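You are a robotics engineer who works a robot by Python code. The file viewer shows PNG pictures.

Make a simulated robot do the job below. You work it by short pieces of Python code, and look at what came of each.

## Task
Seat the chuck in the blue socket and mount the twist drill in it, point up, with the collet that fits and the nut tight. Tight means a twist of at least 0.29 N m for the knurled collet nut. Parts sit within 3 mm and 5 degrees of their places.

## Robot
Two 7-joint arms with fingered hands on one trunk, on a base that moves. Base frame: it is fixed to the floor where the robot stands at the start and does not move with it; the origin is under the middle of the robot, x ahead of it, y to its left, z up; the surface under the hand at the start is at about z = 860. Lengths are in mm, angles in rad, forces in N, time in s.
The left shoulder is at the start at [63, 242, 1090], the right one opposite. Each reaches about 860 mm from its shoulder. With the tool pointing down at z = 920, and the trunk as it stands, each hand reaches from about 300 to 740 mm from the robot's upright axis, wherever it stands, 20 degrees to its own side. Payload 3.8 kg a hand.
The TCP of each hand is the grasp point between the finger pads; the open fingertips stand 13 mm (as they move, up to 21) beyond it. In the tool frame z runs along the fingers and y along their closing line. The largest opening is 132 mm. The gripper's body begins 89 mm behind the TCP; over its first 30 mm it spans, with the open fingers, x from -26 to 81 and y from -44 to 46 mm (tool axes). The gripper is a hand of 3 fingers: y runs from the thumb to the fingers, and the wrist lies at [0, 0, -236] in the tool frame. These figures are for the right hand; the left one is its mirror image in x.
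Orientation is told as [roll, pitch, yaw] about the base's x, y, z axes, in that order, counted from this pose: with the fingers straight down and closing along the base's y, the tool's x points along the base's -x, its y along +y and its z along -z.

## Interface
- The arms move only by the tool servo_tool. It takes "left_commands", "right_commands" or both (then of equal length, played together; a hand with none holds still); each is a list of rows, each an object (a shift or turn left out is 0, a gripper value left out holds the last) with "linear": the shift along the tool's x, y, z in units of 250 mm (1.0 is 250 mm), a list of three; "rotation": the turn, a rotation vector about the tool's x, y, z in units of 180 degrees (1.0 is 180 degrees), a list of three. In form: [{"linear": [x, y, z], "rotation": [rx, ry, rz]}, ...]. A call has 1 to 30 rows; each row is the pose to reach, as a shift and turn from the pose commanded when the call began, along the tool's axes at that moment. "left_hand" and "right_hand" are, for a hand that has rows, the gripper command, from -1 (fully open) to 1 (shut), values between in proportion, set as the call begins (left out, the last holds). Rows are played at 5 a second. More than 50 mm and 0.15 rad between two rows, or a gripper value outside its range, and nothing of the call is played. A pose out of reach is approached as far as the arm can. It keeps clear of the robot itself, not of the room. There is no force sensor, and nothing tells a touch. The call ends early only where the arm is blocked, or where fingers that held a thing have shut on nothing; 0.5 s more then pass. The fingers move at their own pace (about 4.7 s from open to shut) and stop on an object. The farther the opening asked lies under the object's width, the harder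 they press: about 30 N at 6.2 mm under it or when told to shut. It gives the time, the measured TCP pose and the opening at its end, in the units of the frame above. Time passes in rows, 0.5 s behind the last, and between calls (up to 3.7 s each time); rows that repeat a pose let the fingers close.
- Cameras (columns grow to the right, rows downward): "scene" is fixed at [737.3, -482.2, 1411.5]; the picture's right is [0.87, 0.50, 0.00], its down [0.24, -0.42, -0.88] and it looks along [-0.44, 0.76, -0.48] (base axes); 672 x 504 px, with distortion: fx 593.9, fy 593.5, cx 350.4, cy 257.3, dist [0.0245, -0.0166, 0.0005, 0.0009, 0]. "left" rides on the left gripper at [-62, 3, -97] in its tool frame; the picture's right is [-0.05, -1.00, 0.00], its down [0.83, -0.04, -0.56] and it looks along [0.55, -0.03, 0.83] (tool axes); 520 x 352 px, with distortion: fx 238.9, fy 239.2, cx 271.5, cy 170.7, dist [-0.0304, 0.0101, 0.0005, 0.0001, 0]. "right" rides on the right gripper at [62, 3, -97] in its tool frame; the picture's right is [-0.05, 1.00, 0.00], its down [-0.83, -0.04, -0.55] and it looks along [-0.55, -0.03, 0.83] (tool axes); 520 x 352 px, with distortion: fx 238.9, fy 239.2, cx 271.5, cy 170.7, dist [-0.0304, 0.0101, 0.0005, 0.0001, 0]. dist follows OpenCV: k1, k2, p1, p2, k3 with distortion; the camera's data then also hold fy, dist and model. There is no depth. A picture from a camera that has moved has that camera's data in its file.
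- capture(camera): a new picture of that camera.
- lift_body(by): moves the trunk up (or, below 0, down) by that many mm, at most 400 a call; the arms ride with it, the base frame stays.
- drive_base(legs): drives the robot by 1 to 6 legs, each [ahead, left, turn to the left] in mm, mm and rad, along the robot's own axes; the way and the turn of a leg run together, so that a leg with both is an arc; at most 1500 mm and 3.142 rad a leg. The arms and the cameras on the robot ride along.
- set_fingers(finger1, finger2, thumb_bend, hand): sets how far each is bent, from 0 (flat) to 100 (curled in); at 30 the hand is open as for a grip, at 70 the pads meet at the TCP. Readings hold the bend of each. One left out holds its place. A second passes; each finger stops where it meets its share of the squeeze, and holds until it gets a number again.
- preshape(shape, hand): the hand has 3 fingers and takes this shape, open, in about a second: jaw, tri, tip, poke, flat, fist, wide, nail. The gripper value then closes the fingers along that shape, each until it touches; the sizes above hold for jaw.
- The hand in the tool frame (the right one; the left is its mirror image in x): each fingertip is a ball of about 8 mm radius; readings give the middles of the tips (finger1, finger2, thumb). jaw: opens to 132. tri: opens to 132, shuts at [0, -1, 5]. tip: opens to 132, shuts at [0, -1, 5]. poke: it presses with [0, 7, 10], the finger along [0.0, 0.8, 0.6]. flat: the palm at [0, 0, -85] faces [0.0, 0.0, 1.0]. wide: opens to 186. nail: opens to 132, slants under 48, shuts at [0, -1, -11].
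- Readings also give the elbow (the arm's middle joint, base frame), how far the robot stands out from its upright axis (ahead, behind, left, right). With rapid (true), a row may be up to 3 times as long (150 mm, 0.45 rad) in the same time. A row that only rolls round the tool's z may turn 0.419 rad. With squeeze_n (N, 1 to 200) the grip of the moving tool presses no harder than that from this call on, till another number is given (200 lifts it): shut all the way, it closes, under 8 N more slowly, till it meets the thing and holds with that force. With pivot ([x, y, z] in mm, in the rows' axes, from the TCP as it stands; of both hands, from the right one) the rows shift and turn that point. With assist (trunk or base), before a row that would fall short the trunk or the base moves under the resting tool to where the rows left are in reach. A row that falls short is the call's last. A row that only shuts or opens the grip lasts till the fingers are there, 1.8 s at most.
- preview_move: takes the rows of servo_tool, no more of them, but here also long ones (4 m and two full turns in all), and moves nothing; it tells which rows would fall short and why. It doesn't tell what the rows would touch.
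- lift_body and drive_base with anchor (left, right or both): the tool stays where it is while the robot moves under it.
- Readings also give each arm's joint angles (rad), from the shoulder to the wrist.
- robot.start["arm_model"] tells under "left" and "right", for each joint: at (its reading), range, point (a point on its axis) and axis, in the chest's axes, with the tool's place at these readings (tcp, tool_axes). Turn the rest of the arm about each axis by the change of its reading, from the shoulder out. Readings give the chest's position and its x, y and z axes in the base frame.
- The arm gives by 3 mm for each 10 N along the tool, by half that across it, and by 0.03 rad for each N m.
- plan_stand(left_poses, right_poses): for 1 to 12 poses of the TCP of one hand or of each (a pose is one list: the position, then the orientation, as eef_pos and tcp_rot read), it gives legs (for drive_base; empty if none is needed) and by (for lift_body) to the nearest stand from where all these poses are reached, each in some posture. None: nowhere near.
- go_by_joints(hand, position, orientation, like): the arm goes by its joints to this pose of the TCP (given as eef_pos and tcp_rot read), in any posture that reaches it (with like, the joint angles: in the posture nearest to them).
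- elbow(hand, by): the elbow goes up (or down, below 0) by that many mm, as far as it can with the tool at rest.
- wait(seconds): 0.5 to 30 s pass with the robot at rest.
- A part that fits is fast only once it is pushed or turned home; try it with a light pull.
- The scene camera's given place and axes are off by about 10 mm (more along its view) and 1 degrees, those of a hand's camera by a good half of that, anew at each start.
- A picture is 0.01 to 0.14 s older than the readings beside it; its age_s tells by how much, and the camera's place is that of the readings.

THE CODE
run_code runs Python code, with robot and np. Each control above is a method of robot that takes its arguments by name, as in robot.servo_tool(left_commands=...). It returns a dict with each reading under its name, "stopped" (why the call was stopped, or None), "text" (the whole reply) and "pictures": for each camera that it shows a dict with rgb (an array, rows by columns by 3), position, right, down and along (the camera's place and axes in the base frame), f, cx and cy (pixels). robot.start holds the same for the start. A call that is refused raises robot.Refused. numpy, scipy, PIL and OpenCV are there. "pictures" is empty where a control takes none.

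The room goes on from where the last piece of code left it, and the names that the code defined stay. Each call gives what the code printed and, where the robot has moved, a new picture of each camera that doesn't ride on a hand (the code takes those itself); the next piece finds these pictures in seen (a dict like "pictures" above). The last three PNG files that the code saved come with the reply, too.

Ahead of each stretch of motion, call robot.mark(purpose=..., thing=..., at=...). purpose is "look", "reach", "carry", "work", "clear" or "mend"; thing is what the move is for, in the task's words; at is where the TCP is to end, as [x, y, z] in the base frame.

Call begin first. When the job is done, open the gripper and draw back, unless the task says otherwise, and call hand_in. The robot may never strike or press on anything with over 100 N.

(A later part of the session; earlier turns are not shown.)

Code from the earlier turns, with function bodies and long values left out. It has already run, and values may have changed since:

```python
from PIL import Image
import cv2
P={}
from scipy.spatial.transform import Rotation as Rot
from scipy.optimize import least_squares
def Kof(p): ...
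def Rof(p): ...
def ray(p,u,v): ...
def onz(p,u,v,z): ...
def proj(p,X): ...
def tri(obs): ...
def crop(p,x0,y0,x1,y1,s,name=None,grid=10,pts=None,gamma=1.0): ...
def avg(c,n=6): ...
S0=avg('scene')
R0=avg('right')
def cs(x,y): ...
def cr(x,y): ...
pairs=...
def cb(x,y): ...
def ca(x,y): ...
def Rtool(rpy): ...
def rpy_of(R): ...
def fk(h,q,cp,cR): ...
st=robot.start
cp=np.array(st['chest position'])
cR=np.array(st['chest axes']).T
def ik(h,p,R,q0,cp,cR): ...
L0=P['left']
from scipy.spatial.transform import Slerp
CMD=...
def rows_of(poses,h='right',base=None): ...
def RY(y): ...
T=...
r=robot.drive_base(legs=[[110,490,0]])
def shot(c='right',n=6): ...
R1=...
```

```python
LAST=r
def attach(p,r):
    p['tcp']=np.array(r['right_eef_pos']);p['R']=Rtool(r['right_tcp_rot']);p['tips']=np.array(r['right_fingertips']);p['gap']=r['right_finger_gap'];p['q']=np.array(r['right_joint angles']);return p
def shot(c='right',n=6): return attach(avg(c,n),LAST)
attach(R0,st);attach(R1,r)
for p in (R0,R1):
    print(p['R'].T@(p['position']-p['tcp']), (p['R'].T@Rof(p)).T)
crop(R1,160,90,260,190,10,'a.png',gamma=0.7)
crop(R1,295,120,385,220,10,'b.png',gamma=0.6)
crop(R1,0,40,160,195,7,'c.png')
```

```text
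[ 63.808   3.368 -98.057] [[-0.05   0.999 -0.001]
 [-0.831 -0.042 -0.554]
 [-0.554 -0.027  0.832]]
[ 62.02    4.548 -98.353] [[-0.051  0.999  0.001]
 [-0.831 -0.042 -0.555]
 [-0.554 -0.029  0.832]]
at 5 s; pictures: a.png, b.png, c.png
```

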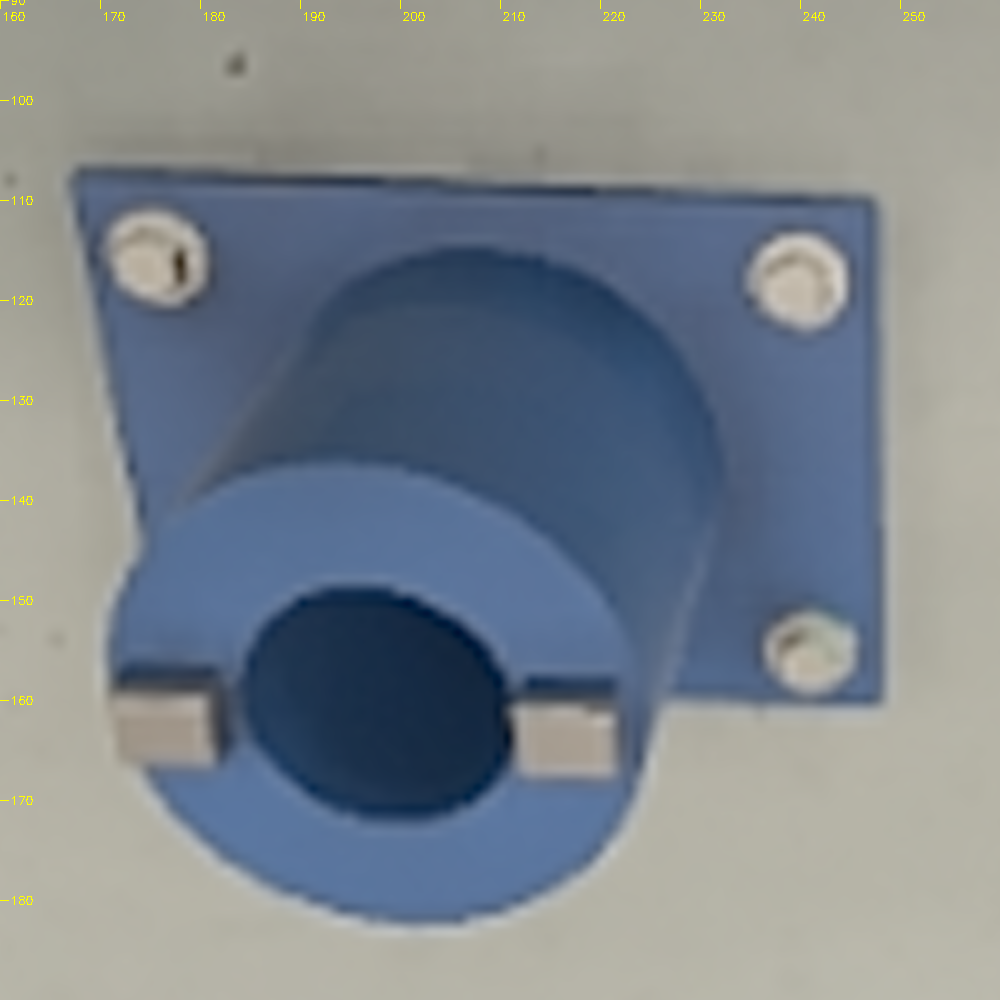

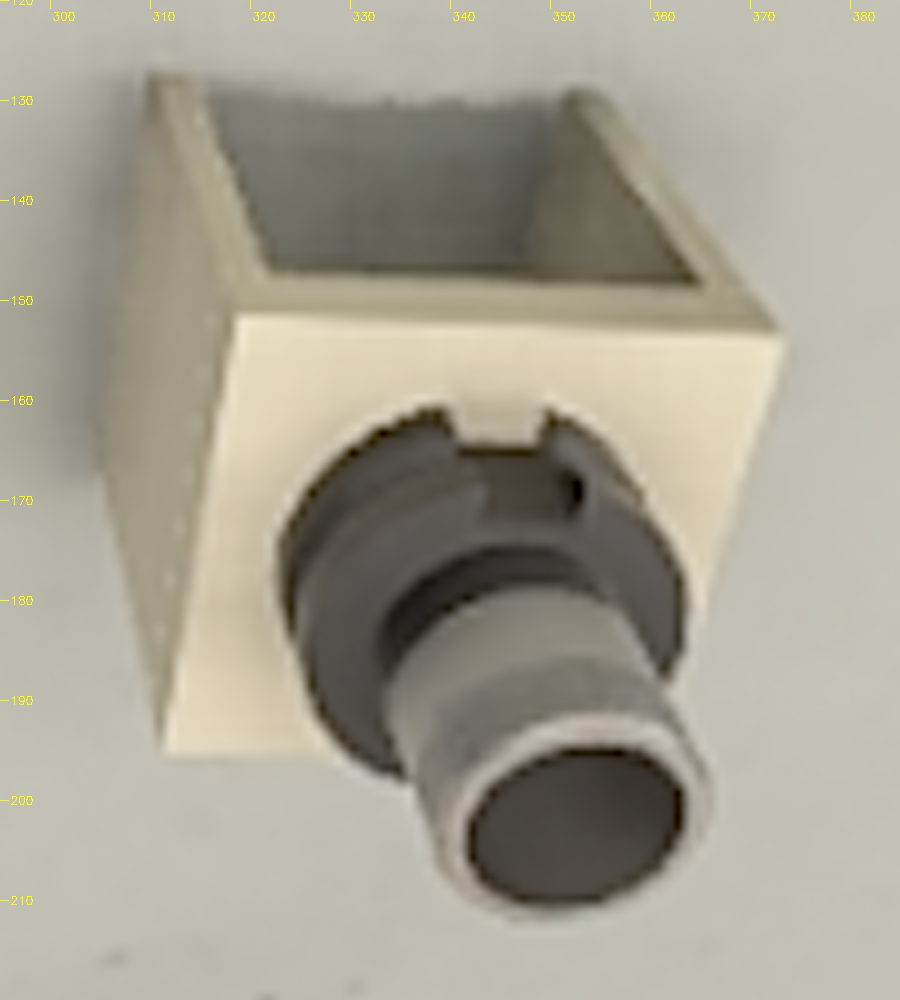

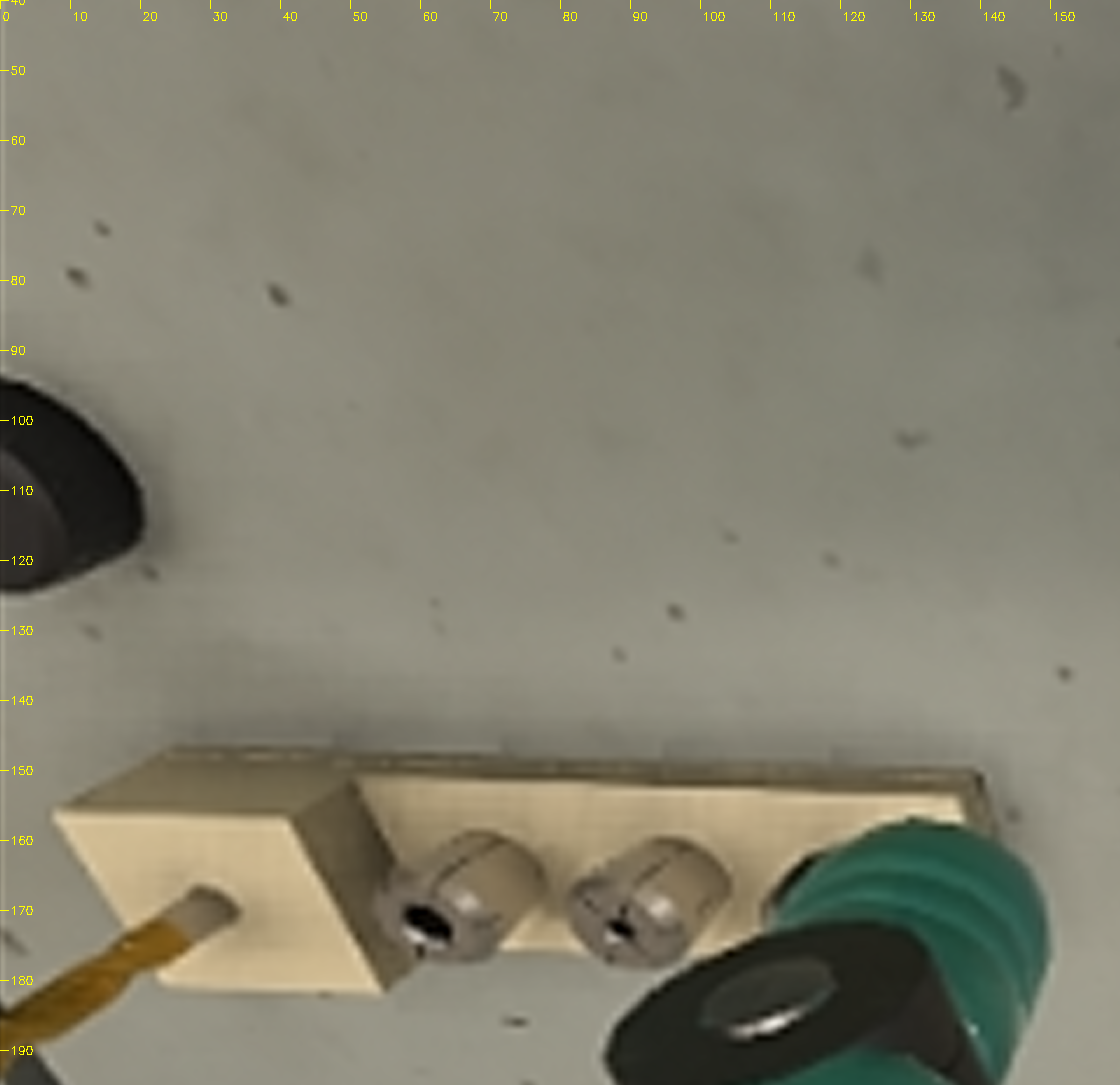

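```python
V={'S':S0,'R0':R0,'R1':R1}
def a1(x,y): return (160+x/10,90+y/10)
def b1(x,y): return (295+x/10,120+y/10)
def c1(x,y): return (x/7,40+y/7)
def r0c(x,y): return (440+x/8,110+y/8)
OB=[]
for k,(a,b) in pairs.items():
    if k in('s3',): continue
    OB+= [(k,'S',a),(k,'R0',b)]
OB+=[('c1','R1',c1(427,922)),('c2','R1',c1(621,928)),('b1','R1',c1(51,813)),('b2','R1',c1(286,819)),('b3','R1',c1(386,993)),('b4','R1',c1(163,985)),('p2','R1',c1(957,796)),
('s1','R1',c1(675,611)),('s2','R1',c1(830,559)),('s3','S',cs(607,20)),('s3','R1',c1(1064,673)),('s4','S',cb(48,608)),('s4','R1',a1(236,65)),
('s5','S',cs(782,1015)),('s5','R0',cr(279,607)),('s5','R1',c1(515,1021)),
('k1','S',cb(478,220)),('k1','R1',a1(166,727)),('k2','S',cb(611,94)),('k2','R1',a1(565,738)),
('bore','S',cb(541,200)),('bore','R1',a1(380,708)),
('ch','S',ca(432,108)),('ch','R1',b1(577,828)),
('t1','S',ca(107,430)),('t1','R1',b1(237,314)),('t2','S',ca(515,528)),('t2','R1',b1(162,753)),
('pl1','S',cb(66,703)),('pl1','R1',a1(70,180)),('pl3','S',cb(880,536)),('pl3','R1',a1(885,705)),('pl4','R0',r0c(413,314)),('pl4','R1',a1(877,207)),
('tc1','S',(168,452)),('tc1','R0',(209,57)),('tc2','S',(502.5,185.5)),('tc2','R1',(509.5,34)),
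]
def corr(p,x):
    R=Rof(p); q=dict(p); R2=R@Rot.from_rotvec(x[3:6]).as_matrix()
    q['position']=np.array(p['position'])+R@x[:3]; q['right'],q['down'],q['along']=R2.T; return q
def BA0():
    names=sorted(set(o[0] for o in OB))
    X0=np.array([tri([(V[v],*uv) for k,v,uv in OB if k==n])[0] for n in names])
    def f(x,show=False):
        C={v:corr(p,x[:6] if v=='S' else x[6:12]) for v,p in V.items()}
        X=dict(zip(names,x[12:].reshape(-1,3)))
        res=[]
        for k,v,uv in OB:
            e=proj(C[v],X[k])[0]-uv; res+=list(e/0.35)
            if show and np.abs(e).max()>0.6: print('   res',k,v,e)
        res+=list(x[:3]/[8,8,14])+list(x[3:6]/0.015)+list(x[6:9]/4)+list(x[9:12]/0.008)
        for g in (['s1','s3','s5','s4'],['k1','k2'],['t1','t2'],['pl1','pl3','pl4'],['c1','c2','c3'],['b1','b2','b3','b4']):
            z=np.array([X[n][2] for n in g]); res+=list((z-z.mean())/0.2)
        if show:
            print(x[:12]);[print(n,X[n]) for n in names]
        return np.array(res)
    s=least_squares(f,np.r_[np.zeros(12),X0.ravel()],loss='soft_l1',x_scale='jac',max_nfev=60)
    f(s.x,True);return s.x
x0=BA0()
C1=corr(R1,x0[6:12])
tipsW=R1['tcp']+R1['tips']@R1['R'].T
print(proj(R1,tipsW),proj(C1,tipsW))
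crop(R1,385,110,465,210,10,'a.png',pts=proj(C1,tipsW),gamma=0.7)
crop(R1,90,145,170,225,10,'b.png',pts=proj(C1,tipsW),gamma=0.7)
```

```text
[ 3.555  2.839 13.722 -0.008  0.003  0.    -0.767  0.141 -1.12   0.004 -0.002  0.007]
b1 [543.725 -55.781 900.829]
b2 [550.391   8.862 900.856]
b3 [609.592   2.597 900.734]
b4 [602.531 -61.384 900.872]
bore [543.734 336.994 961.636]
c1 [582.756  35.994 906.78 ]
c2 [588.209  91.105 906.797]
c3 [594.    145.544 906.816]
ch [ 588.07   573.5   1032.249]
hole [576.096 -28.516 901.094]
k1 [539.875 305.706 970.959]
k2 [546.348 368.964 970.878]
nut [461.629 -40.606 886.614]
p1 [627.516 177.45  877.101]
p2 [568.414 183.457 877.062]
pl1 [482.888 267.693 865.865]
pl3 [605.683 405.945 865.927]
pl4 [498.348 416.606 865.909]
s1 [512.885 114.428 861.454]
s2 [500.997 165.061 861.383]
s3 [539.049 218.67  861.486]
s4 [465.206 302.684 861.488]
s5 [649.201  -6.528 861.477]
t1 [539.302 533.374 961.057]
t2 [628.262 524.118 961.13 ]
tc1 [ 294.543 -137.033  851.849]
tc2 [397.816 850.784 863.1  ]
tip [ 575.51   -28.829 1004.958]
[[424.24  130.406]
 [410.137 172.851]
 [123.621 167.19 ]] [[424.553 130.288]
 [410.933 172.467]
 [126.961 168.872]]
at 5 s; pictures: a.png, b.png
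```

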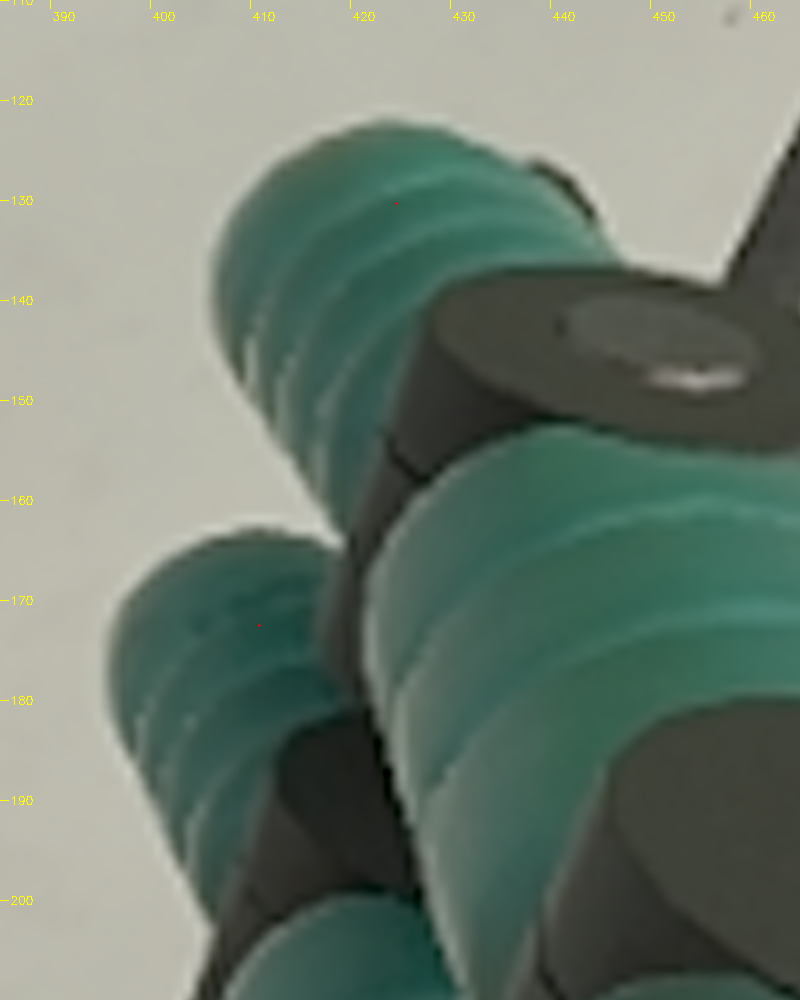

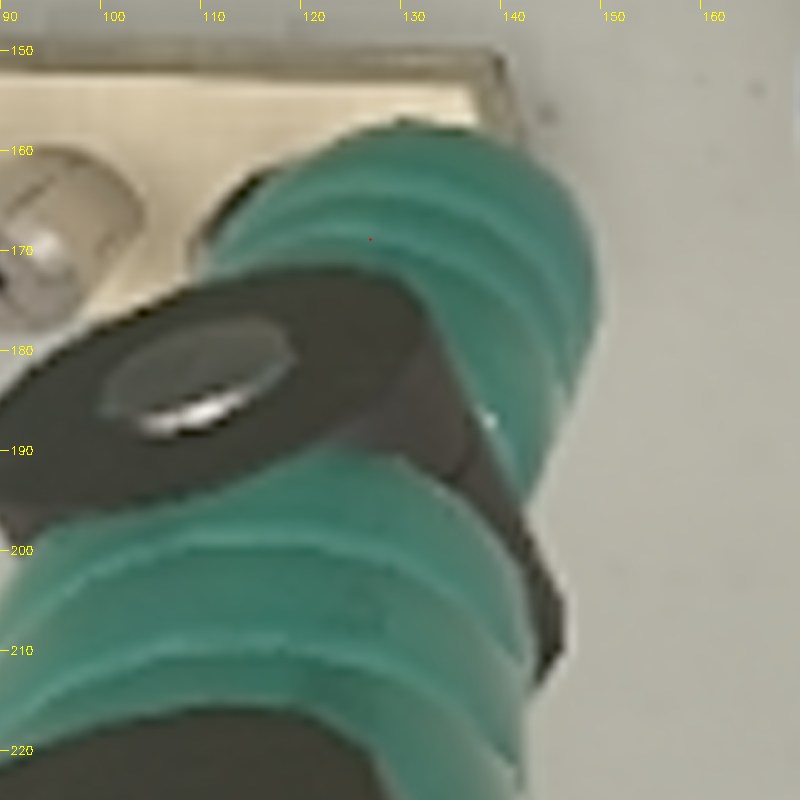

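```python
sa,sb=onz(C1,*b1(445,405),961),onz(C1,*b1(552,407),961)
m=(sa+sb)/2; d=np.array([588.07,573.5])-m[:2]; yaw_slot=np.arctan2(d[1],d[0]); print(sa,sb,np.linalg.norm(d),yaw_slot)
MOUNT=np.array([62.,3,-97])
CMD['right']=[R1['position']-R1['R']@MOUNT,R1['R']]
LOG=[]
def gv(open_mm): return float(np.clip(1-2*open_mm/132,-1,1))
def path(way,v=40,w=0.13,blend=30,start=None,ease=True):
    # smooth path through waypoints [(p,R)], corners rounded; v mm/row, w rad/row
    W=[start or CMD['right']]+[(np.array(p,float),R) for p,R in way]
    Ps=np.array([x[0] for x in W]);Rs=Rot.from_matrix([x[1] for x in W])
    seg=[max(np.linalg.norm(Ps[i+1]-Ps[i])/v,(Rs[i+1]*Rs[i].inv()).magnitude()/w,1e-3) for i in range(len(W)-1)]
    s=np.r_[0,np.cumsum(seg)];L=s[-1];sl=Slerp(s,Rs)
    n=int(np.ceil(L+(1.5 if ease and L>1 else 0)));n=max(n,1)
    vel=np.ones(n)
    if ease and n>=3:
        vel[0]=vel[-1]=0.45
        if n>=5: vel[1]=vel[-2]=0.82
    ts=np.cumsum(vel)/vel.sum()*L
    out=[]
    for t in ts:
        t=min(t,L);h=min(blend/v,t,L-t);tt=np.linspace(t-h,t+h,15)
        out.append((np.array([np.interp(tt,s,Ps[:,k]).mean() for k in range(3)]),sl(t).as_matrix()))
    return out
def play(poses,grip=None,quiet=False,**kw):
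    global LAST
    for i in range(0,len(poses),30):
        ch=poses[i:i+30]; a=dict(right_commands=rows_of(ch),**kw)
        if grip is not None and i==0: a['right_hand']=grip
        r=robot.servo_tool(**a); LAST=r
        CMD['right']=[np.array(ch[-1][0],float),ch[-1][1]]
        e=np.array(r['right_eef_pos'])-CMD['right'][0]; er=Rot.from_matrix(Rtool(r['right_tcp_rot'])@CMD['right'][1].T).as_rotvec()
        LOG.append((CMD['right'][0].copy(),CMD['right'][1].copy(),r))
        if not quiet or r['stopped']: print('t',r['t'],'n',len(ch),'pos',r['right_eef_pos'],'rot',r['right_tcp_rot'],'err',e.round(1),er,'gap',r['right_finger_gap'],'stop',r['stopped'],'\n   tips',r['right_fingertips'],'q',r['right_joint angles'])
        if r['stopped']: print(r['text']); break
    return r
def go(way,grip=None,v=40,w=0.13,blend=30,**kw): return play(path(way,v,w,blend),grip,**kw)
def hold(n,grip=None,**kw): return play([tuple(CMD['right'])]*n,grip,**kw)
robot.mark(purpose='reach',thing='chuck',at=[585,573,1012])
r=go([([578,568,1095],RY(yaw_slot)),([585,573,1065],RY(yaw_slot))],grip=gv(75))
R2=shot();S2=shot('scene')
print(R2['position']-R2['R']@MOUNT, r['chest position'], r['pictures'].keys())
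crop(R2,0,0,520,352,2.5,'a.png',grid=20)
crop(S2,500,30,660,280,4,'b.png',grid=20)
```

```text
[558.629 568.54  961.   ] [560.133 586.245 961.   ] 28.951996014756105 -0.134851732889759
t 7.1 n 8 pos [587.5, 572.5, 1061.5] rot [-0.001, 0.003, -0.135] err [ 2.5 -0.5 -3.5] [-0.001  0.003 -0.   ] gap 74.1 stop None 
   tips [[11.6, 44.6, 4.6], [-11.8, 45.0, 5.4], [0.2, -46.3, 3.6]] q [2.375, 0.511, -1.335, 1.265, 1.957, -1.714, -0.131]
[ 585.53   572.826 1064.217] [143.8, 497.5, 1099.2] dict_keys([])
at 7 s; pictures: scene, a.png, b.png
```

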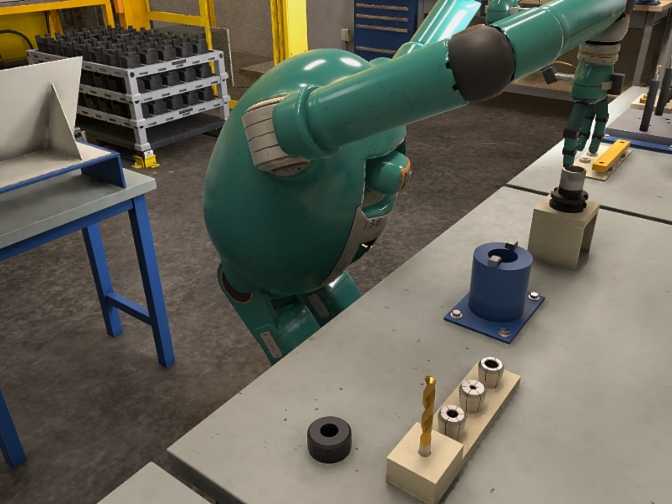

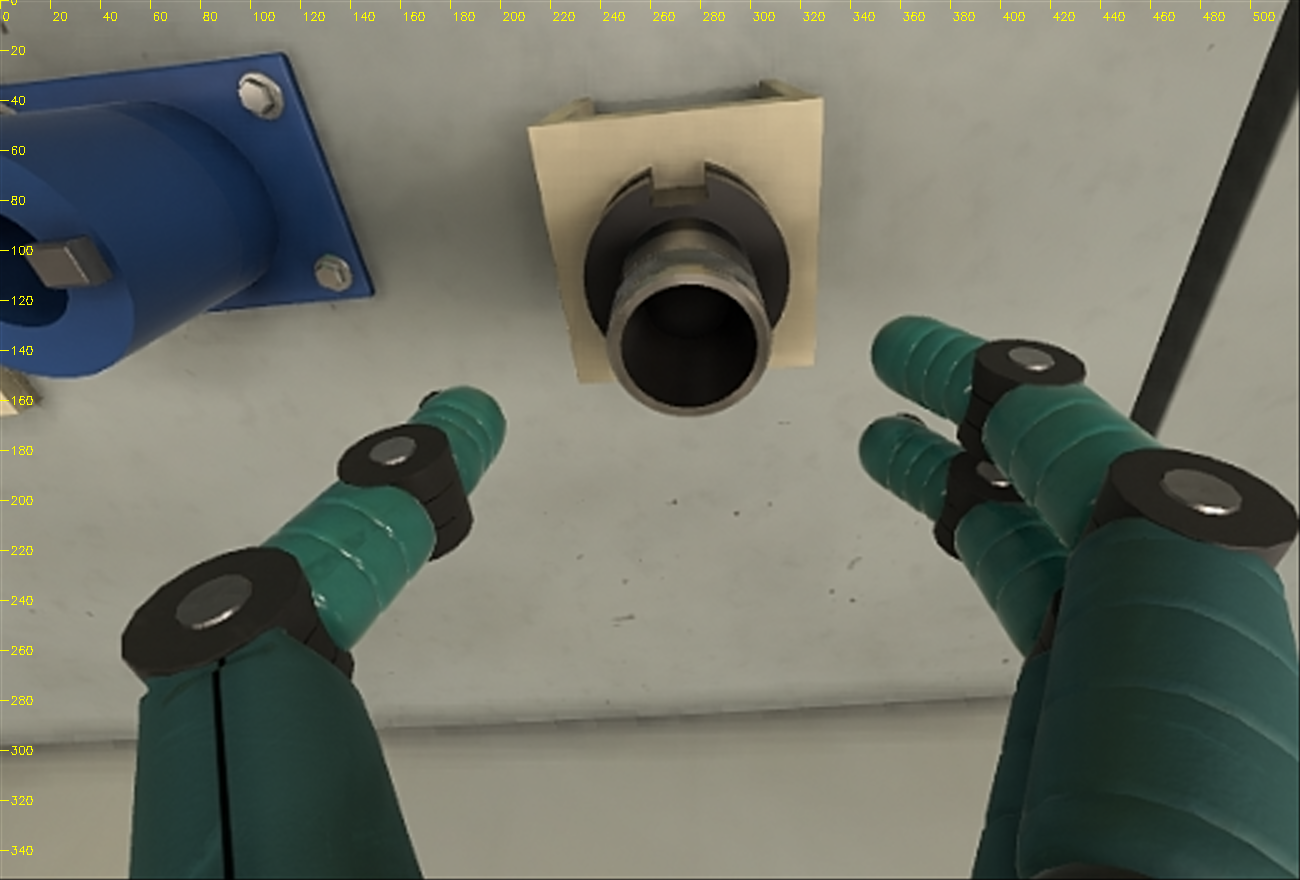

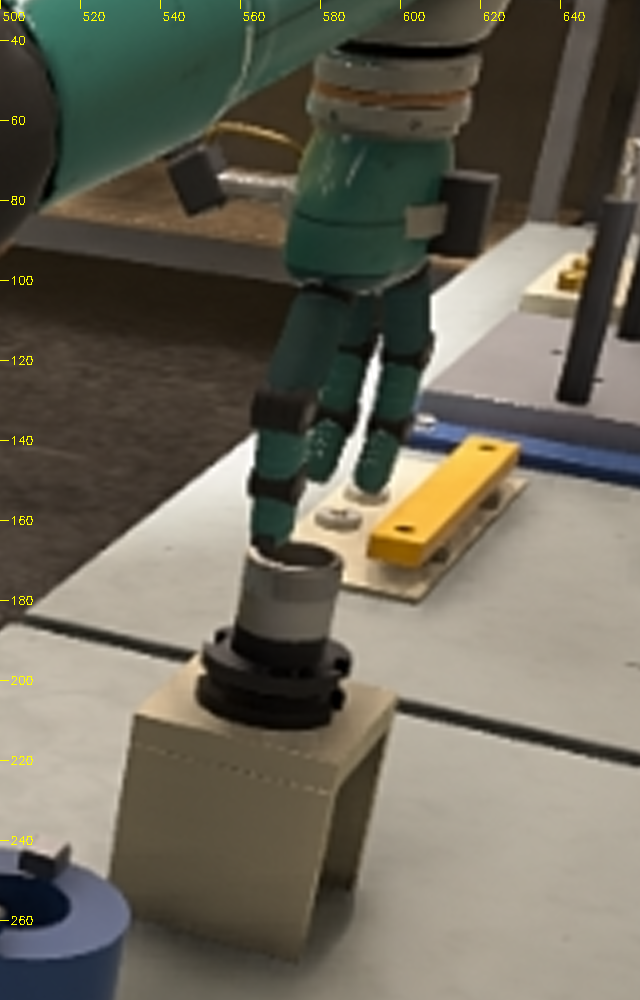

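```python
C2=corr(R2,x0[6:12])
crop(R2,200,20,340,175,7,'a.png',gamma=0.6)
crop(R2,0,10,160,160,6,'b.png',gamma=0.7)
crop(S2,550,115,615,185,14,'c.png',gamma=0.6,pts=proj(corr(S2,x0[:6]),(R2['position']-R2['R']@MOUNT)+R2['tips']@R2['R'].T))
```

```text
at 7 s; pictures: a.png, b.png, c.png
```

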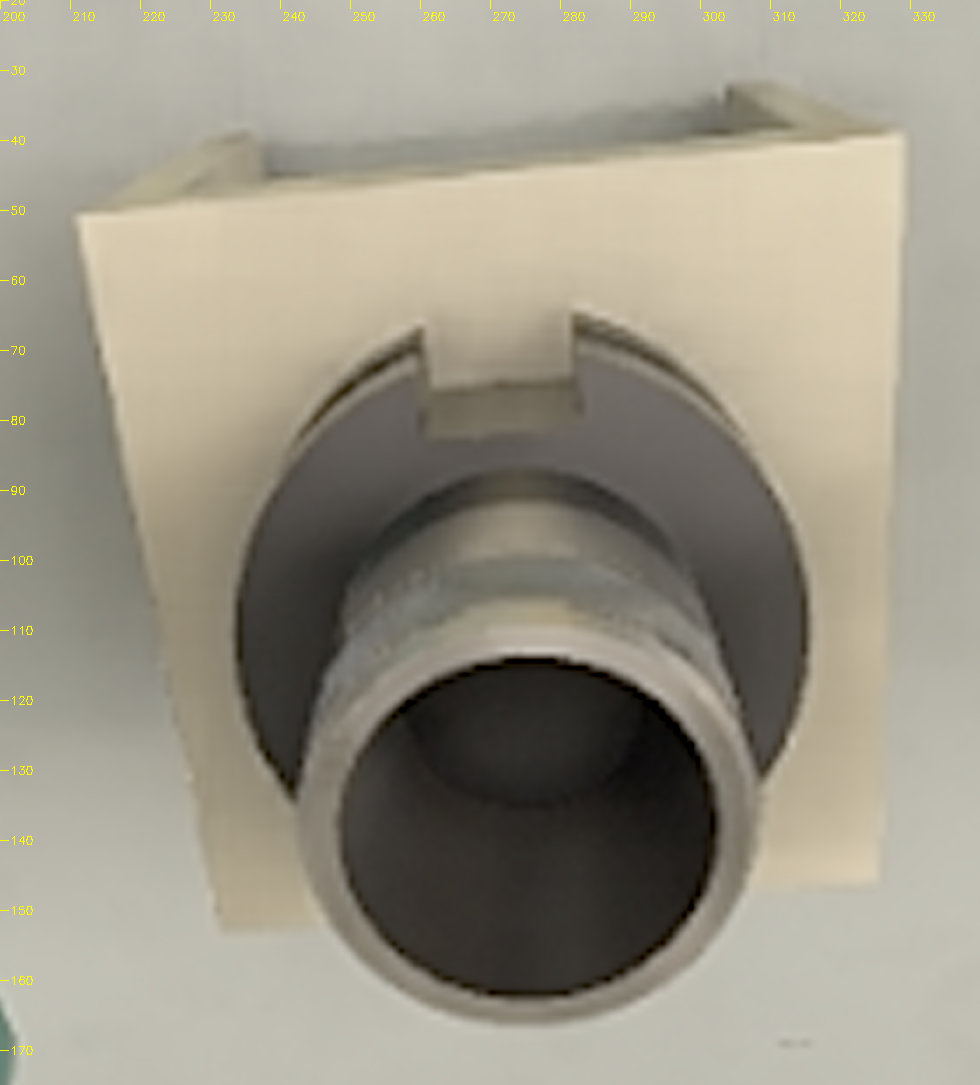

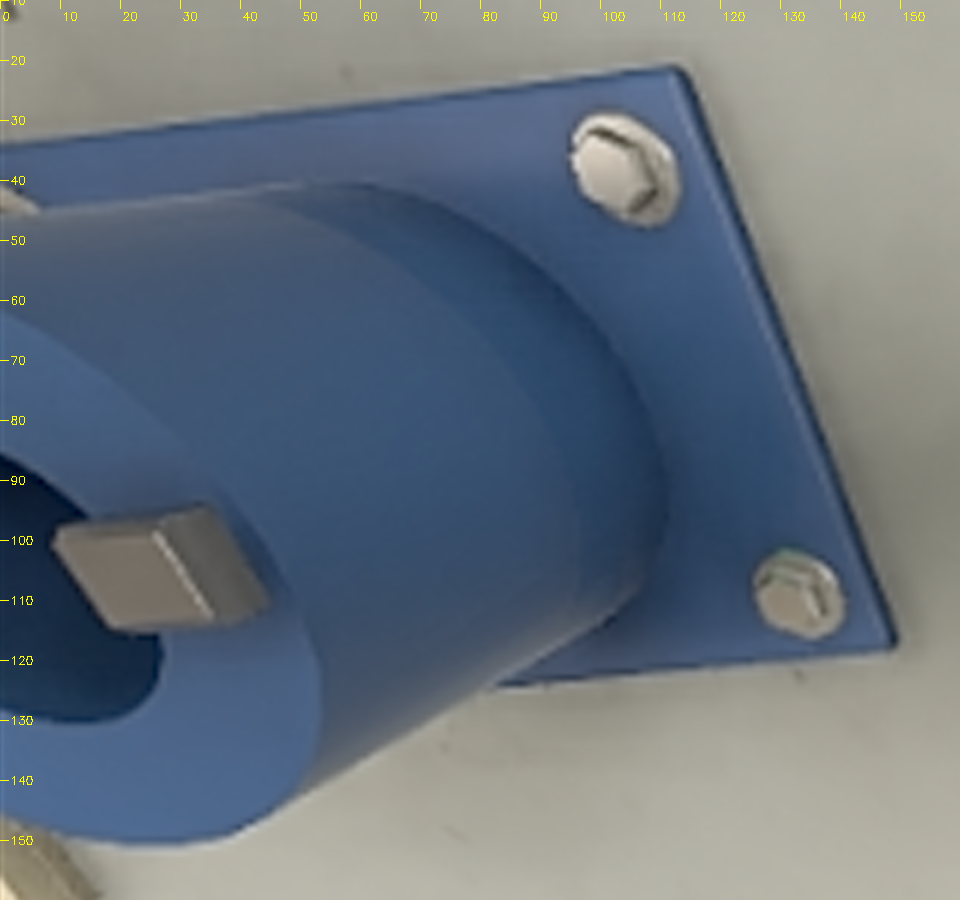

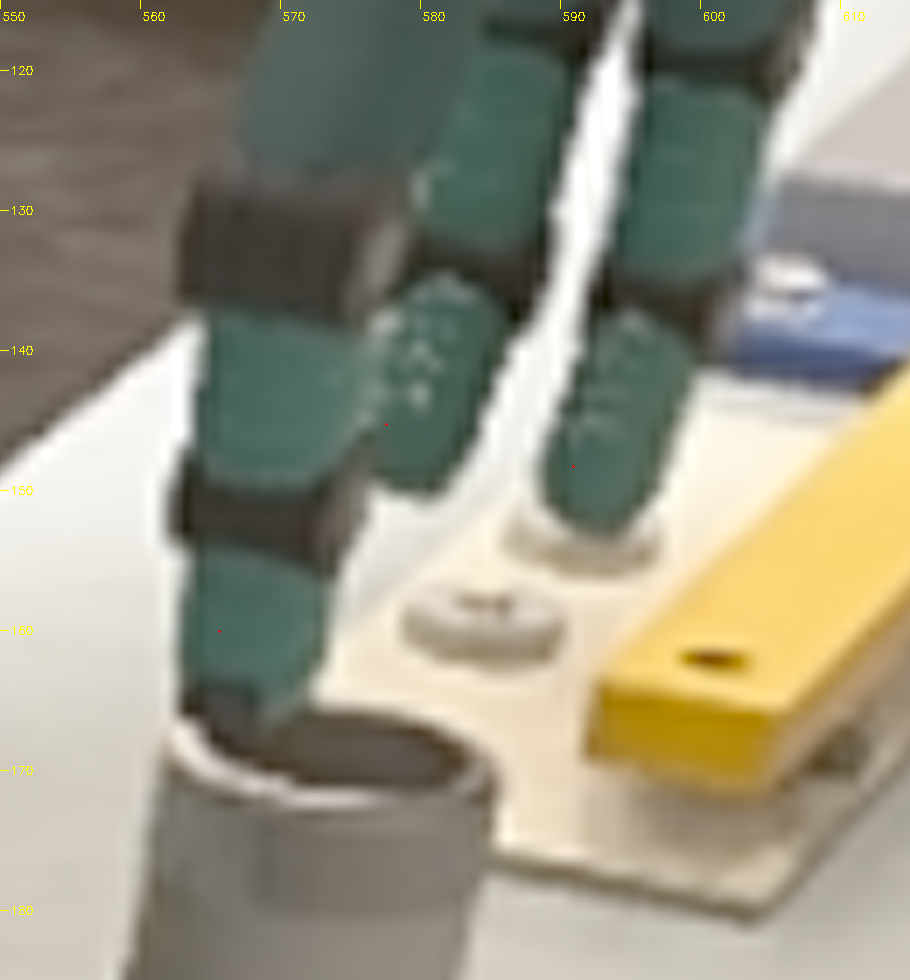

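```python
from scipy.ndimage import map_coordinates, gaussian_filter1d
def und(p,uv):
    uv=np.array(uv,float).reshape(-1,1,2)
    q=cv2.undistortPointsIter(uv,Kof(p),np.array(p['dist'],float),None,None,(3,30,1e-9))[:,0] if hasattr(cv2,'undistortPointsIter') else cv2.undistortPoints(uv,Kof(p),np.array(p['dist'],float))[:,0]
    return np.c_[q,np.ones(len(q))]
def edges(p,uv,nn,rng=2.5,thr=6,sign=0):
    out=[];ts=np.arange(-rng-1,rng+1.01,0.1);H,Wd=p['rgb'].shape[:2]
    if 'spl' not in p:
        from scipy.ndimage import spline_filter
        p['spl']=[spline_filter(p['rgb'][...,c].astype(float)) for c in range(3)]
    for a,n in zip(uv,nn):
        q=a+ts[:,None]*n
        if q.min()<0 or q[:,0].max()>Wd-1 or q[:,1].max()>H-1: continue
        pr=np.array([map_coordinates(p['spl'][c],[q[:,1],q[:,0]],order=3,prefilter=False) for c in range(3)])
        g=gaussian_filter1d(pr,4,axis=1,order=1)*10
        m=np.sqrt((g**2).mean(0)) if sign==0 else sign*g.mean(0)
        i=10+np.argmax(m[10:-10])
        if m[i]>thr and 10<i<len(ts)-11: out.append(q[i])
    return np.array(out).reshape(-1,2)
def circ(C,r,a=None):
    a=np.radians(np.arange(0,360,10.)) if a is None else np.radians(a)
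    return np.array(C)+r*np.c_[np.cos(a),np.sin(a),0*a]
def circ_edges(p,C,r,a=None,**k):
    a=np.arange(0,360,10.) if a is None else np.array(a,float)
    uv=proj(p,circ(C,r,a));t=proj(p,circ(C,r,a+1))-uv;n=np.c_[t[:,1],-t[:,0]];n/=np.linalg.norm(n,axis=1)[:,None]
    o=proj(p,circ(C,r+.5,a))-uv; n*=np.sign((n*o).sum(1))[:,None]
    return edges(p,uv,n,**k)
def back(p,uv,z):
    d=und(p,uv)@Rof(p).T;o=np.array(p['position']);return o+d*((z-o[2])/d[:,2])[:,None]
def fitc(p,C,r,a=None,it=(4,2,1.5),fixr=False,**k):
    C=np.array(C,float)
    for rng in it:
        e=circ_edges(p,C,r,a,rng=rng,**k);X=back(p,e,C[2])[:,:2]
        s=least_squares(lambda x:np.linalg.norm(X-x[:2],axis=1)-(r if fixr else x[2]),np.r_[C[:2],r],loss='cauchy',f_scale=0.3)
        C[:2]=s.x[:2]
        if not fixr: r=s.x[2]
    return C,r,e,np.median(np.abs(s.fun))
def tcp_of(p): return p['position']-p['R']@MOUNT
def sph_edges(p,C,r,a,**k):
    o=p['position'];d=C-o;D=np.linalg.norm(d);d/=D;e1=np.cross(p['down'],d);e1/=np.linalg.norm(e1);e2=np.cross(d,e1)
    a=np.radians(a);u=np.cos(a)[:,None]*e1+np.sin(a)[:,None]*e2
    uv=proj(p,C+r*u);n=proj(p,C+(r+1)*u)-uv;n/=np.linalg.norm(n,axis=1)[:,None]
    return edges(p,uv,n,**k)
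V['R2']=R2
def a2(x,y): return (200+x/7,20+y/7)
def b2(x,y): return (x/6,10+y/6)
OB+=[('t1','R2',a2(76,215)),('t2','R2',a2(222,935)),('t3','R2',a2(877,881)),('t4','R2',a2(904,132)),('t4','R1',b1(786,336)),('t3','S',ca(637,383)),('k2','R2',b2(135,580)),('pl4','R2',b2(672,68)),('pl3','R2',b2(890,649))]
OB=[o for o in OB if o[0] not in('tc1','ch','bore')]
Cs=corr(S0,x0[:6])
CO=[]
ims=[]
for nm,v,p,C,r,a in [('chin','R2',C2,[588,573.5,1032],16,None),('chin','R1',C1,[588,573.5,1032],16,None),
   ('bore','R1',C1,[543.7,337,961.6],22.5,None),('bore','S',Cs,[543.7,337,961.6],22.5,np.r_[-50:60:10,110:210:10]),('sock','R1',C1,[543.7,337,961.6],43,np.r_[-70:60:10,110:250:10]),('sock','S',Cs,[543.7,337,961.6],43,np.r_[-70:60:10,120:250:10]),('sock','R2',C2,[543.7,337,961.6],43,np.r_[-20:70:10,110:160:10]),('bore','R2',C2,[543.7,337,961.6],22.5,np.r_[-30:50:10])]:
    Cc,rr,e,m=fitc(p,C,r,a,it=(2,1.5));print(nm,v,Cc,rr,len(e),m);CO.append((nm,v,e))
xg=x0[6:12].copy();xg[:3]+=[-1,-3.3,0]
TO=[]
for v,arcs in [('R1',[(160,290),(160,285),(250,380)]),('R2',[(130,280),(135,270),(255,390)])]:
    p=corr(V[v],xg);T=tcp_of(V[v])+V[v]['tips']@V[v]['R'].T;E=[]
    for i in range(3):
        e=sph_edges(p,T[i],7.5,np.arange(*arcs[i],10.),rng=5,thr=12);TO.append((v,i,e));E+=list(e)
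    ims.append(crop(p,100,110,450,200,4,pts=E))
Image.fromarray(np.vstack(ims)).save('a.png')
```

```text
chin R2 [ 586.849  573.839 1032.   ] 16.379180449382705 36 0.056493036168271615
chin R1 [ 588.357  573.356 1032.   ] 16.245217182270657 36 0.12339779452149457
bore R1 [543.945 336.839 961.6  ] 22.411421771629225 36 0.18126165422128082
bore S [543.561 336.569 961.6  ] 22.249235892676968 21 0.15306673082201527
sock R1 [543.782 336.926 961.6  ] 43.849008274819184 25 0.17678300142515724
sock S [543.547 336.549 961.6  ] 44.10465704912738 26 0.19719088061190249
sock R2 [541.912 337.607 961.6  ] 43.613845748793565 10 0.0717584095619479
bore R2 [541.999 337.263 961.6  ] 22.237625135158936 8 0.03964161783924425
at 7 s; pictures: a.png
```

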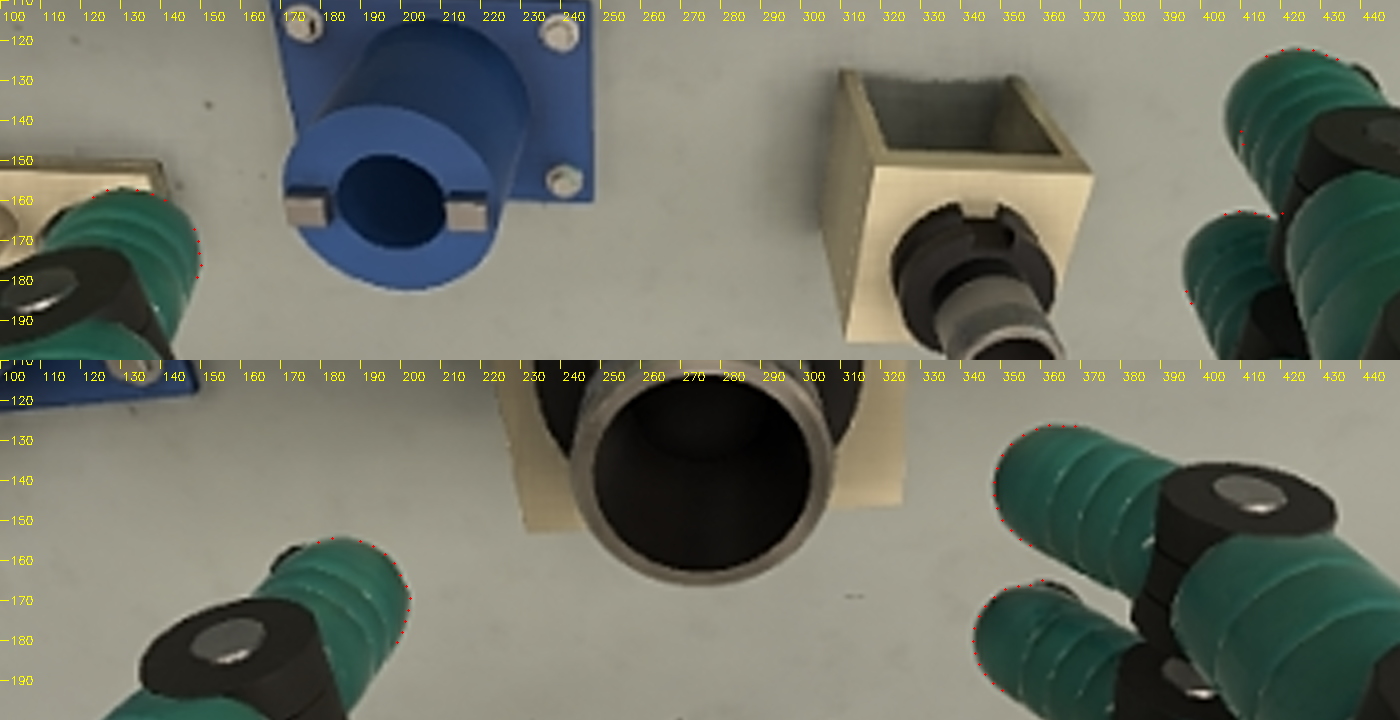

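```python
SO=[(tcp_of(R2)+R2['R']@R2['tips'][i],uv) for i,uv in enumerate([(579.6,146.2),(592.1,149.1),(567.9,162.1)])]
CI={'chin':[587,573.5,1032,16.3],'bore':[543,337,961.6,22.3],'sock':[543,337,961.6,44]}
SAMEZ=[['s1','s3','s5','s4','s2'],['k1','k2'],['t1','t2','t3','t4'],['pl1','pl3','pl4'],['c1','c2','c3'],['b1','b2','b3','b4']]
SAMEC=[('bore','sock',3)]
SOL={}
def BA(wt=1.0,show=True):
    names=sorted(set(o[0] for o in OB)); vs=[v for v in V if v!='S']; cn=list(CI)
    X0=np.array([SOL.get('X',{}).get(n) if n in SOL.get('X',{}) else tri([(V[v],*uv) for k,v,uv in OB if k==n])[0] for n in names])
    ix={n:i for i,n in enumerate(names)}
    ob={v:(np.array([ix[k] for k,vv,uv in OB if vv==v],int),[uv for k,vv,uv in OB if vv==v]) for v in V}
    ob={v:(i,und(V[v],u)) for v,(i,u) in ob.items() if len(i)}
    co=[(cn.index(n),v,und(V[v],e)) for n,v,e in CO]; to=[(v,i,und(V[v],e)) for v,i,e in TO if len(e)]
    B={v:(np.array(p['position']),Rof(p)) for v,p in V.items()}
    n1=14+6*len(vs);n2=n1+4*len(cn)
    def f(x,show=False):
        res=[x[:3]/[8,8,14],x[3:6]/0.015,x[6:9]/4,x[9:12]/0.008,(x[12:14]-8)/0.5]
        RR=Rot.from_rotvec(np.r_[[x[3:6],x[9:12]],x[14:n1].reshape(-1,6)[:,3:]]).as_matrix()
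        C={'S':(B['S'][0]+B['S'][1]@x[:3],B['S'][1]@RR[0])};C0={}
        for j,v in enumerate(vs):
            d=x[14+6*j:20+6*j];o=B[v][0]+B[v][1]@x[6:9];R=B[v][1]@RR[1];C0[v]=(o,R)
            C[v]=(o+d[:3],RR[2+j]@R);res+=[d[:3]/0.5,d[3:]/0.0012]
        X=x[n2:].reshape(-1,3);Q=x[n1:n2].reshape(-1,4)
        for v,(i,u) in ob.items():
            Y=(X[i]-C[v][0])@C[v][1];e=(Y[:,:2]/Y[:,2:]-u[:,:2])*V[v]['f'];res.append(e.ravel()/0.35)
            if show:
                for k,ee in zip(i,e):
                    if np.abs(ee).max()>0.8: print('  res',names[k],v,ee)
        for k,v,u in co:
            o,R=C[v];d=u@R.T;Y=o+d*((Q[k,2]-o[2])/d[:,2])[:,None];w=Y[:,:2]-Q[k,:2];n=np.linalg.norm(w,axis=1)
            t=np.c_[-w[:,1]/n,w[:,0]/n,0*n];m=np.cross(t,d);m/=np.linalg.norm(m,axis=1)[:,None]
            e=(n-Q[k,3])*np.abs((m[:,:2]*w).sum(1)/n)*V[v]['f']/((Y-o)@R[:,2]);res.append(e/0.5)
            if show and np.abs(e).mean()>0.3: print('  circ',cn[k],v,np.abs(e).mean())
        for v,i,u in to:
            o,R=C0[v];d=u@R.T;d/=np.linalg.norm(d,axis=1)[:,None];T=tcp_of(V[v])+V[v]['R']@V[v]['tips'][i]
            e=np.linalg.norm(np.cross(T-o,d),axis=1)-x[12+(i==2)];res.append(wt*e/2.0)
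        for T,uv in SO:
            Y=(T-C['S'][0])@C['S'][1];e=(Y[:2]/Y[2]-und(S0,uv)[0,:2])*594;res.append(wt*e/0.7)
            if show: print('  tipS',e)
        for g in SAMEZ:
            z=X[[ix[n] for n in g],2];res.append((z-z.mean())/0.2)
        for a,b,k in SAMEC: res.append((Q[cn.index(a),:k]-Q[cn.index(b),:k])/0.05)
        return np.concatenate(res)
    xi=np.r_[SOL.get('s',x0[:6]),SOL.get('h',xg),8,8,np.concatenate([SOL.get('d',{}).get(v,np.zeros(6)) for v in vs]),np.concatenate([SOL.get('Q',{}).get(n,CI[n]) for n in cn]),X0.ravel()]
    s=least_squares(f,xi,loss='soft_l1',x_scale='jac',max_nfev=40);x=s.x;f(x,show)
    sd=np.sqrt(np.diag(np.linalg.inv(s.jac.T@s.jac)))
    SOL.update(s=x[:6],h=x[6:12],d=dict(zip(vs,x[14:n1].reshape(-1,6))),Q=dict(zip(cn,x[n1:n2].reshape(-1,4))),X=dict(zip(names,x[n2:].reshape(-1,3))))
    print('scene',x[:6],'hand',x[6:12],'sd',sd[6:12],'rt',x[12:14])
    if show:
        for v in vs: print(v,SOL['d'][v])
    for n in cn: print(n,SOL['Q'][n])
def CH(p,v=None):
    q=corr(p,SOL['h'])
    if v:
        d=SOL['d'][v];q['position']=q['position']+d[:3];q['right'],q['down'],q['along']=(Rot.from_rotvec(d[3:]).as_matrix()@Rof(q)).T
    return q
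def CS(p): return corr(p,SOL['s'])
BA()
for n in ['s1','k1','k2','t1','c1','nut','tip','hole','p1']: print(n,SOL['X'][n])
C2=CH(R2,'R2');zt=SOL['X']['t1'][2];cc=SOL['Q']['chin']
q=back(C2,[a2(424,326),a2(572,309),a2(431,390),a2(575,375)],zt);print(q)
for a,b in [(0,1),(2,3)]:
    d=cc[:2]-(q[a]+q[b])[:2]/2;print(np.arctan2(d[1],d[0]),np.linalg.norm(d),np.linalg.norm(q[a]-q[b]))
for z in [982,985,988]: print(fitc(C2,[cc[0],cc[1],z],31.5,np.r_[50:125:5,220:295:5])[:2])
d=SOL['X']['k2']-SOL['X']['k1'];print('keys',np.arctan2(d[1],d[0]),np.linalg.norm(d))
d=SOL['X']['pl4']-SOL['X']['pl1'];print('plate',np.arctan2(d[1],d[0]),np.linalg.norm(d))
print(back(C2,[b2(52,532),b2(155,527),b2(215,627),b2(115,633)],SOL['X']['k2'][2]))
```

```text
tipS [-0.536 -0.018]
  tipS [0.316 0.103]
  tipS [-0.799 -1.096]
scene [ 4.422  2.413 15.385 -0.007  0.    -0.   ] hand [-1.365 -2.364 -3.681 -0.     0.     0.004] sd [0.572 0.532 0.961 0.003 0.002 0.002] rt [7.849 8.353]
R0 [ 0.154 -0.044  0.096 -0.    -0.    -0.001]
R1 [-0.304  0.055 -0.001  0.     0.001 -0.   ]
R2 [ 1.296 -0.204  0.017 -0.    -0.001  0.001]
chin [ 585.124  573.889 1033.222   16.364]
bore [541.444 337.085 962.727  22.409]
sock [541.435 337.086 962.723  43.925]
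s1 [511.333 114.899 862.981]
k1 [537.73  305.961 972.171]
k2 [544.385 369.151 972.096]
t1 [536.359 533.902 962.554]
c1 [581.397  36.562 908.281]
nut [460.564 -40.104 888.027]
tip [ 574.462  -28.3   1006.242]
hole [574.947 -27.964 902.737]
p1 [625.671 178.189 878.583]
[[554.736 568.68  962.554]
 [556.131 585.285 962.554]
 [561.605 568.001 962.554]
 [563.121 584.447 962.554]]
-0.10381097341213387 29.85121227141556 16.663072135915694
-0.10221156334891521 22.880204528322064 16.5155365493188
(array([587.579, 573.491, 982.   ]), np.float64(32.42833762851342))
(array([586.497, 573.662, 985.   ]), np.float64(31.896483561636014))
(array([585.402, 573.827, 988.   ]), np.float64(31.355250737600812))
keys 1.46587268145712 63.53945297835106
plate 1.4743921235918254 149.35345805006114
[[536.499 363.036 972.096]
 [538.642 377.343 972.096]
 [552.531 375.167 972.096]
 [550.515 360.52  972.096]]
at 7 s; pictures: none, as the robot has not moved
```

```python
YS=-0.103
robot.mark(purpose='reach',thing='chuck',at=[583.7,573.2,1016])
r=go([([583.7,573.2,1016],RY(YS))],grip=gv(54),v=18)
r=hold(1,grip=1.0)
R3=shot();S3=shot('scene')
print(tcp_of(R3))
C3=CH(R3)
Cc,rr,e,m=fitc(C3,cc[:3],cc[3],it=(8,3,2));print(Cc,rr,m)
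crop(R3,0,0,520,352,2.5,'a.png',grid=20,pts=e,gamma=0.8)
```

```text
t 8.6 n 5 pos [584.2, 572.8, 1012.5] rot [-0.001, -0.001, -0.104] err [ 0.5 -0.4 -3.5] [-0.001 -0.001 -0.001] gap 52.9 stop None 
   tips [[12.2, 34.0, 5.0], [-12.4, 34.2, 5.2], [0.7, -35.4, 4.3]] q [2.313, 0.522, -1.375, 1.368, 1.915, -1.623, -0.11]
t 10.0 n 1 pos [583.1, 572.5, 1012.8] rot [0.0, 0.001, -0.104] err [-0.6 -0.7 -3.2] [ 0.     0.001 -0.001] gap 32.2 stop None 
   tips [[12.0, 23.1, 4.7], [-12.1, 25.3, 5.0], [-0.6, -22.8, 3.4]] q [2.311, 0.524, -1.375, 1.372, 1.915, -1.621, -0.108]
[ 582.157  572.99  1013.638]
[ 583.23   574.369 1033.222] 16.084812587038122 0.04016109059788242
at 10 s; pictures: scene, a.png
```

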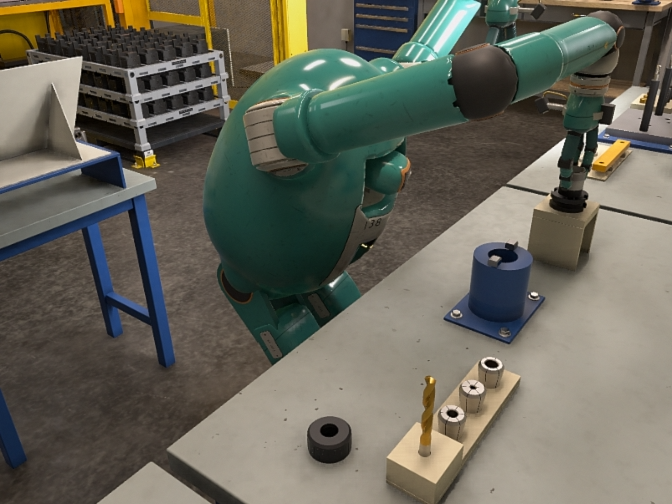

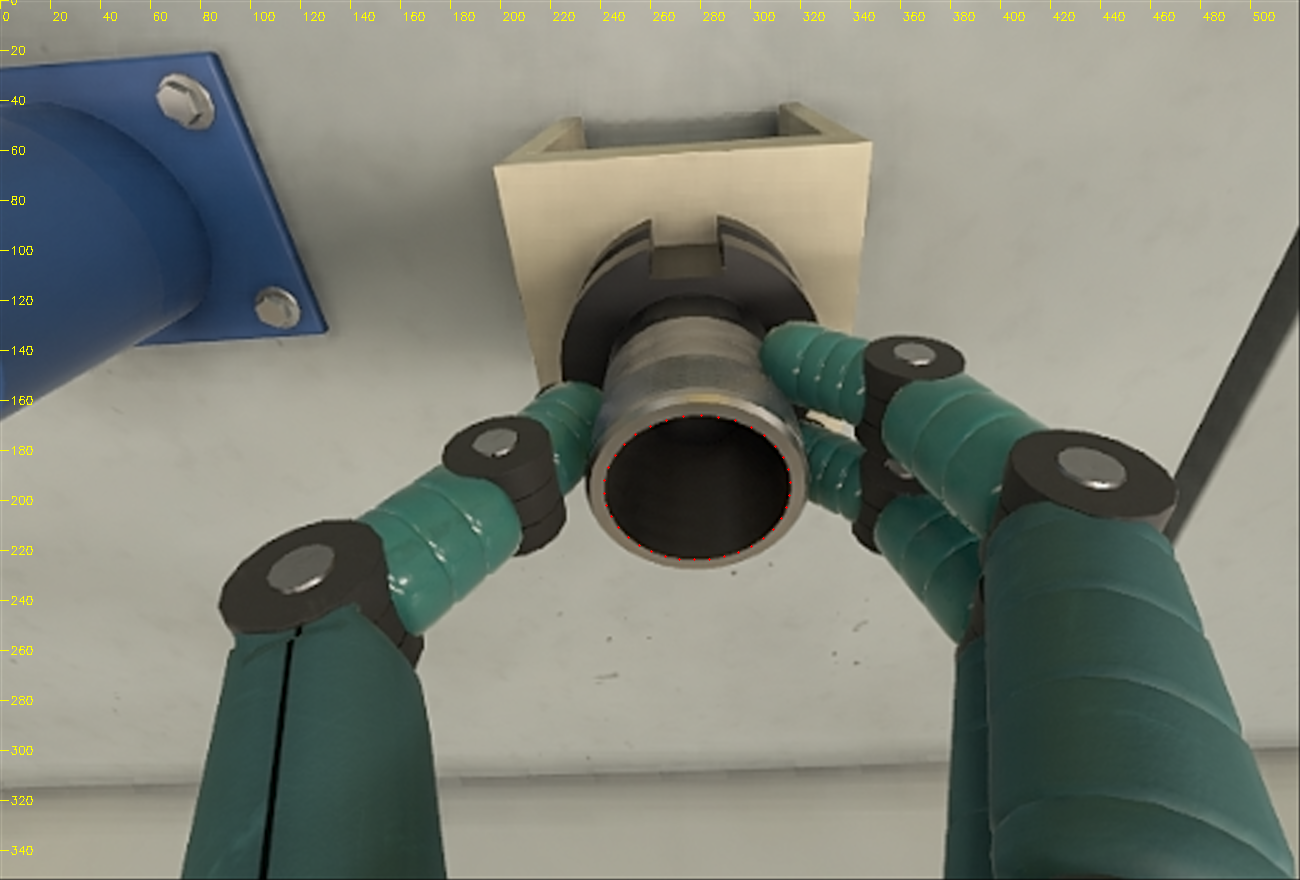

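```python
def inhand(p,z_tool,r,xy=(0,0),a=None,it=(8,3,2),**k):
    # fit a circle normal to tool z, in the tool frame
    q=toolcam(p); return fitc(q,[xy[0],xy[1],z_tool],r,a,it=it,**k)
RC=np.mean([V[v]['R'].T@Rof(V[v]) for v in ['R0','R1','R2']]+[R3['R'].T@Rof(R3)],0);u_,s_,vt_=np.linalg.svd(RC);RC=u_@vt_
def toolcam(p):
    q=dict(p);q['position']=MOUNT.copy();q['right'],q['down'],q['along']=RC.T;return corr(q,SOL['h'])
print(RC.T, inhand(R3,-18,16.3)[:2])
robot.mark(purpose='carry',thing='chuck',at=[541,337,1016])
r=go([([583.7,573.2,1130],RY(YS))],v=22)
R4=shot();S4=shot('scene')
print(tcp_of(R4),inhand(R4,-18,16.3)[:2])
crop(R4,0,0,520,352,2.5,'a.png',grid=20,gamma=0.8)
crop(S4,520,70,640,230,6,'b.png',gamma=0.7)
```

```text
[[-0.051  0.999  0.   ]
 [-0.831 -0.043 -0.555]
 [-0.554 -0.029  0.832]] (array([ -1.992,   1.576, -18.   ]), np.float64(16.370040118629458))
t 11.9 n 7 pos [584.8, 572.9, 1127.6] rot [-0.001, 0.001, -0.104] err [ 1.1 -0.3 -2.4] [-0.001  0.001 -0.001] gap 31.3 stop None 
   tips [[12.0, 23.1, 4.7], [-12.1, 25.3, 5.0], [-0.6, -22.8, 3.4]] q [2.48, 0.48, -1.307, 1.103, 2.011, -1.831, -0.229]
[ 583.947  573.593 1128.941] (array([ -1.932,   2.423, -18.   ]), np.float64(16.074532293493487))
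at 12 s; pictures: scene, a.png, b.png
```

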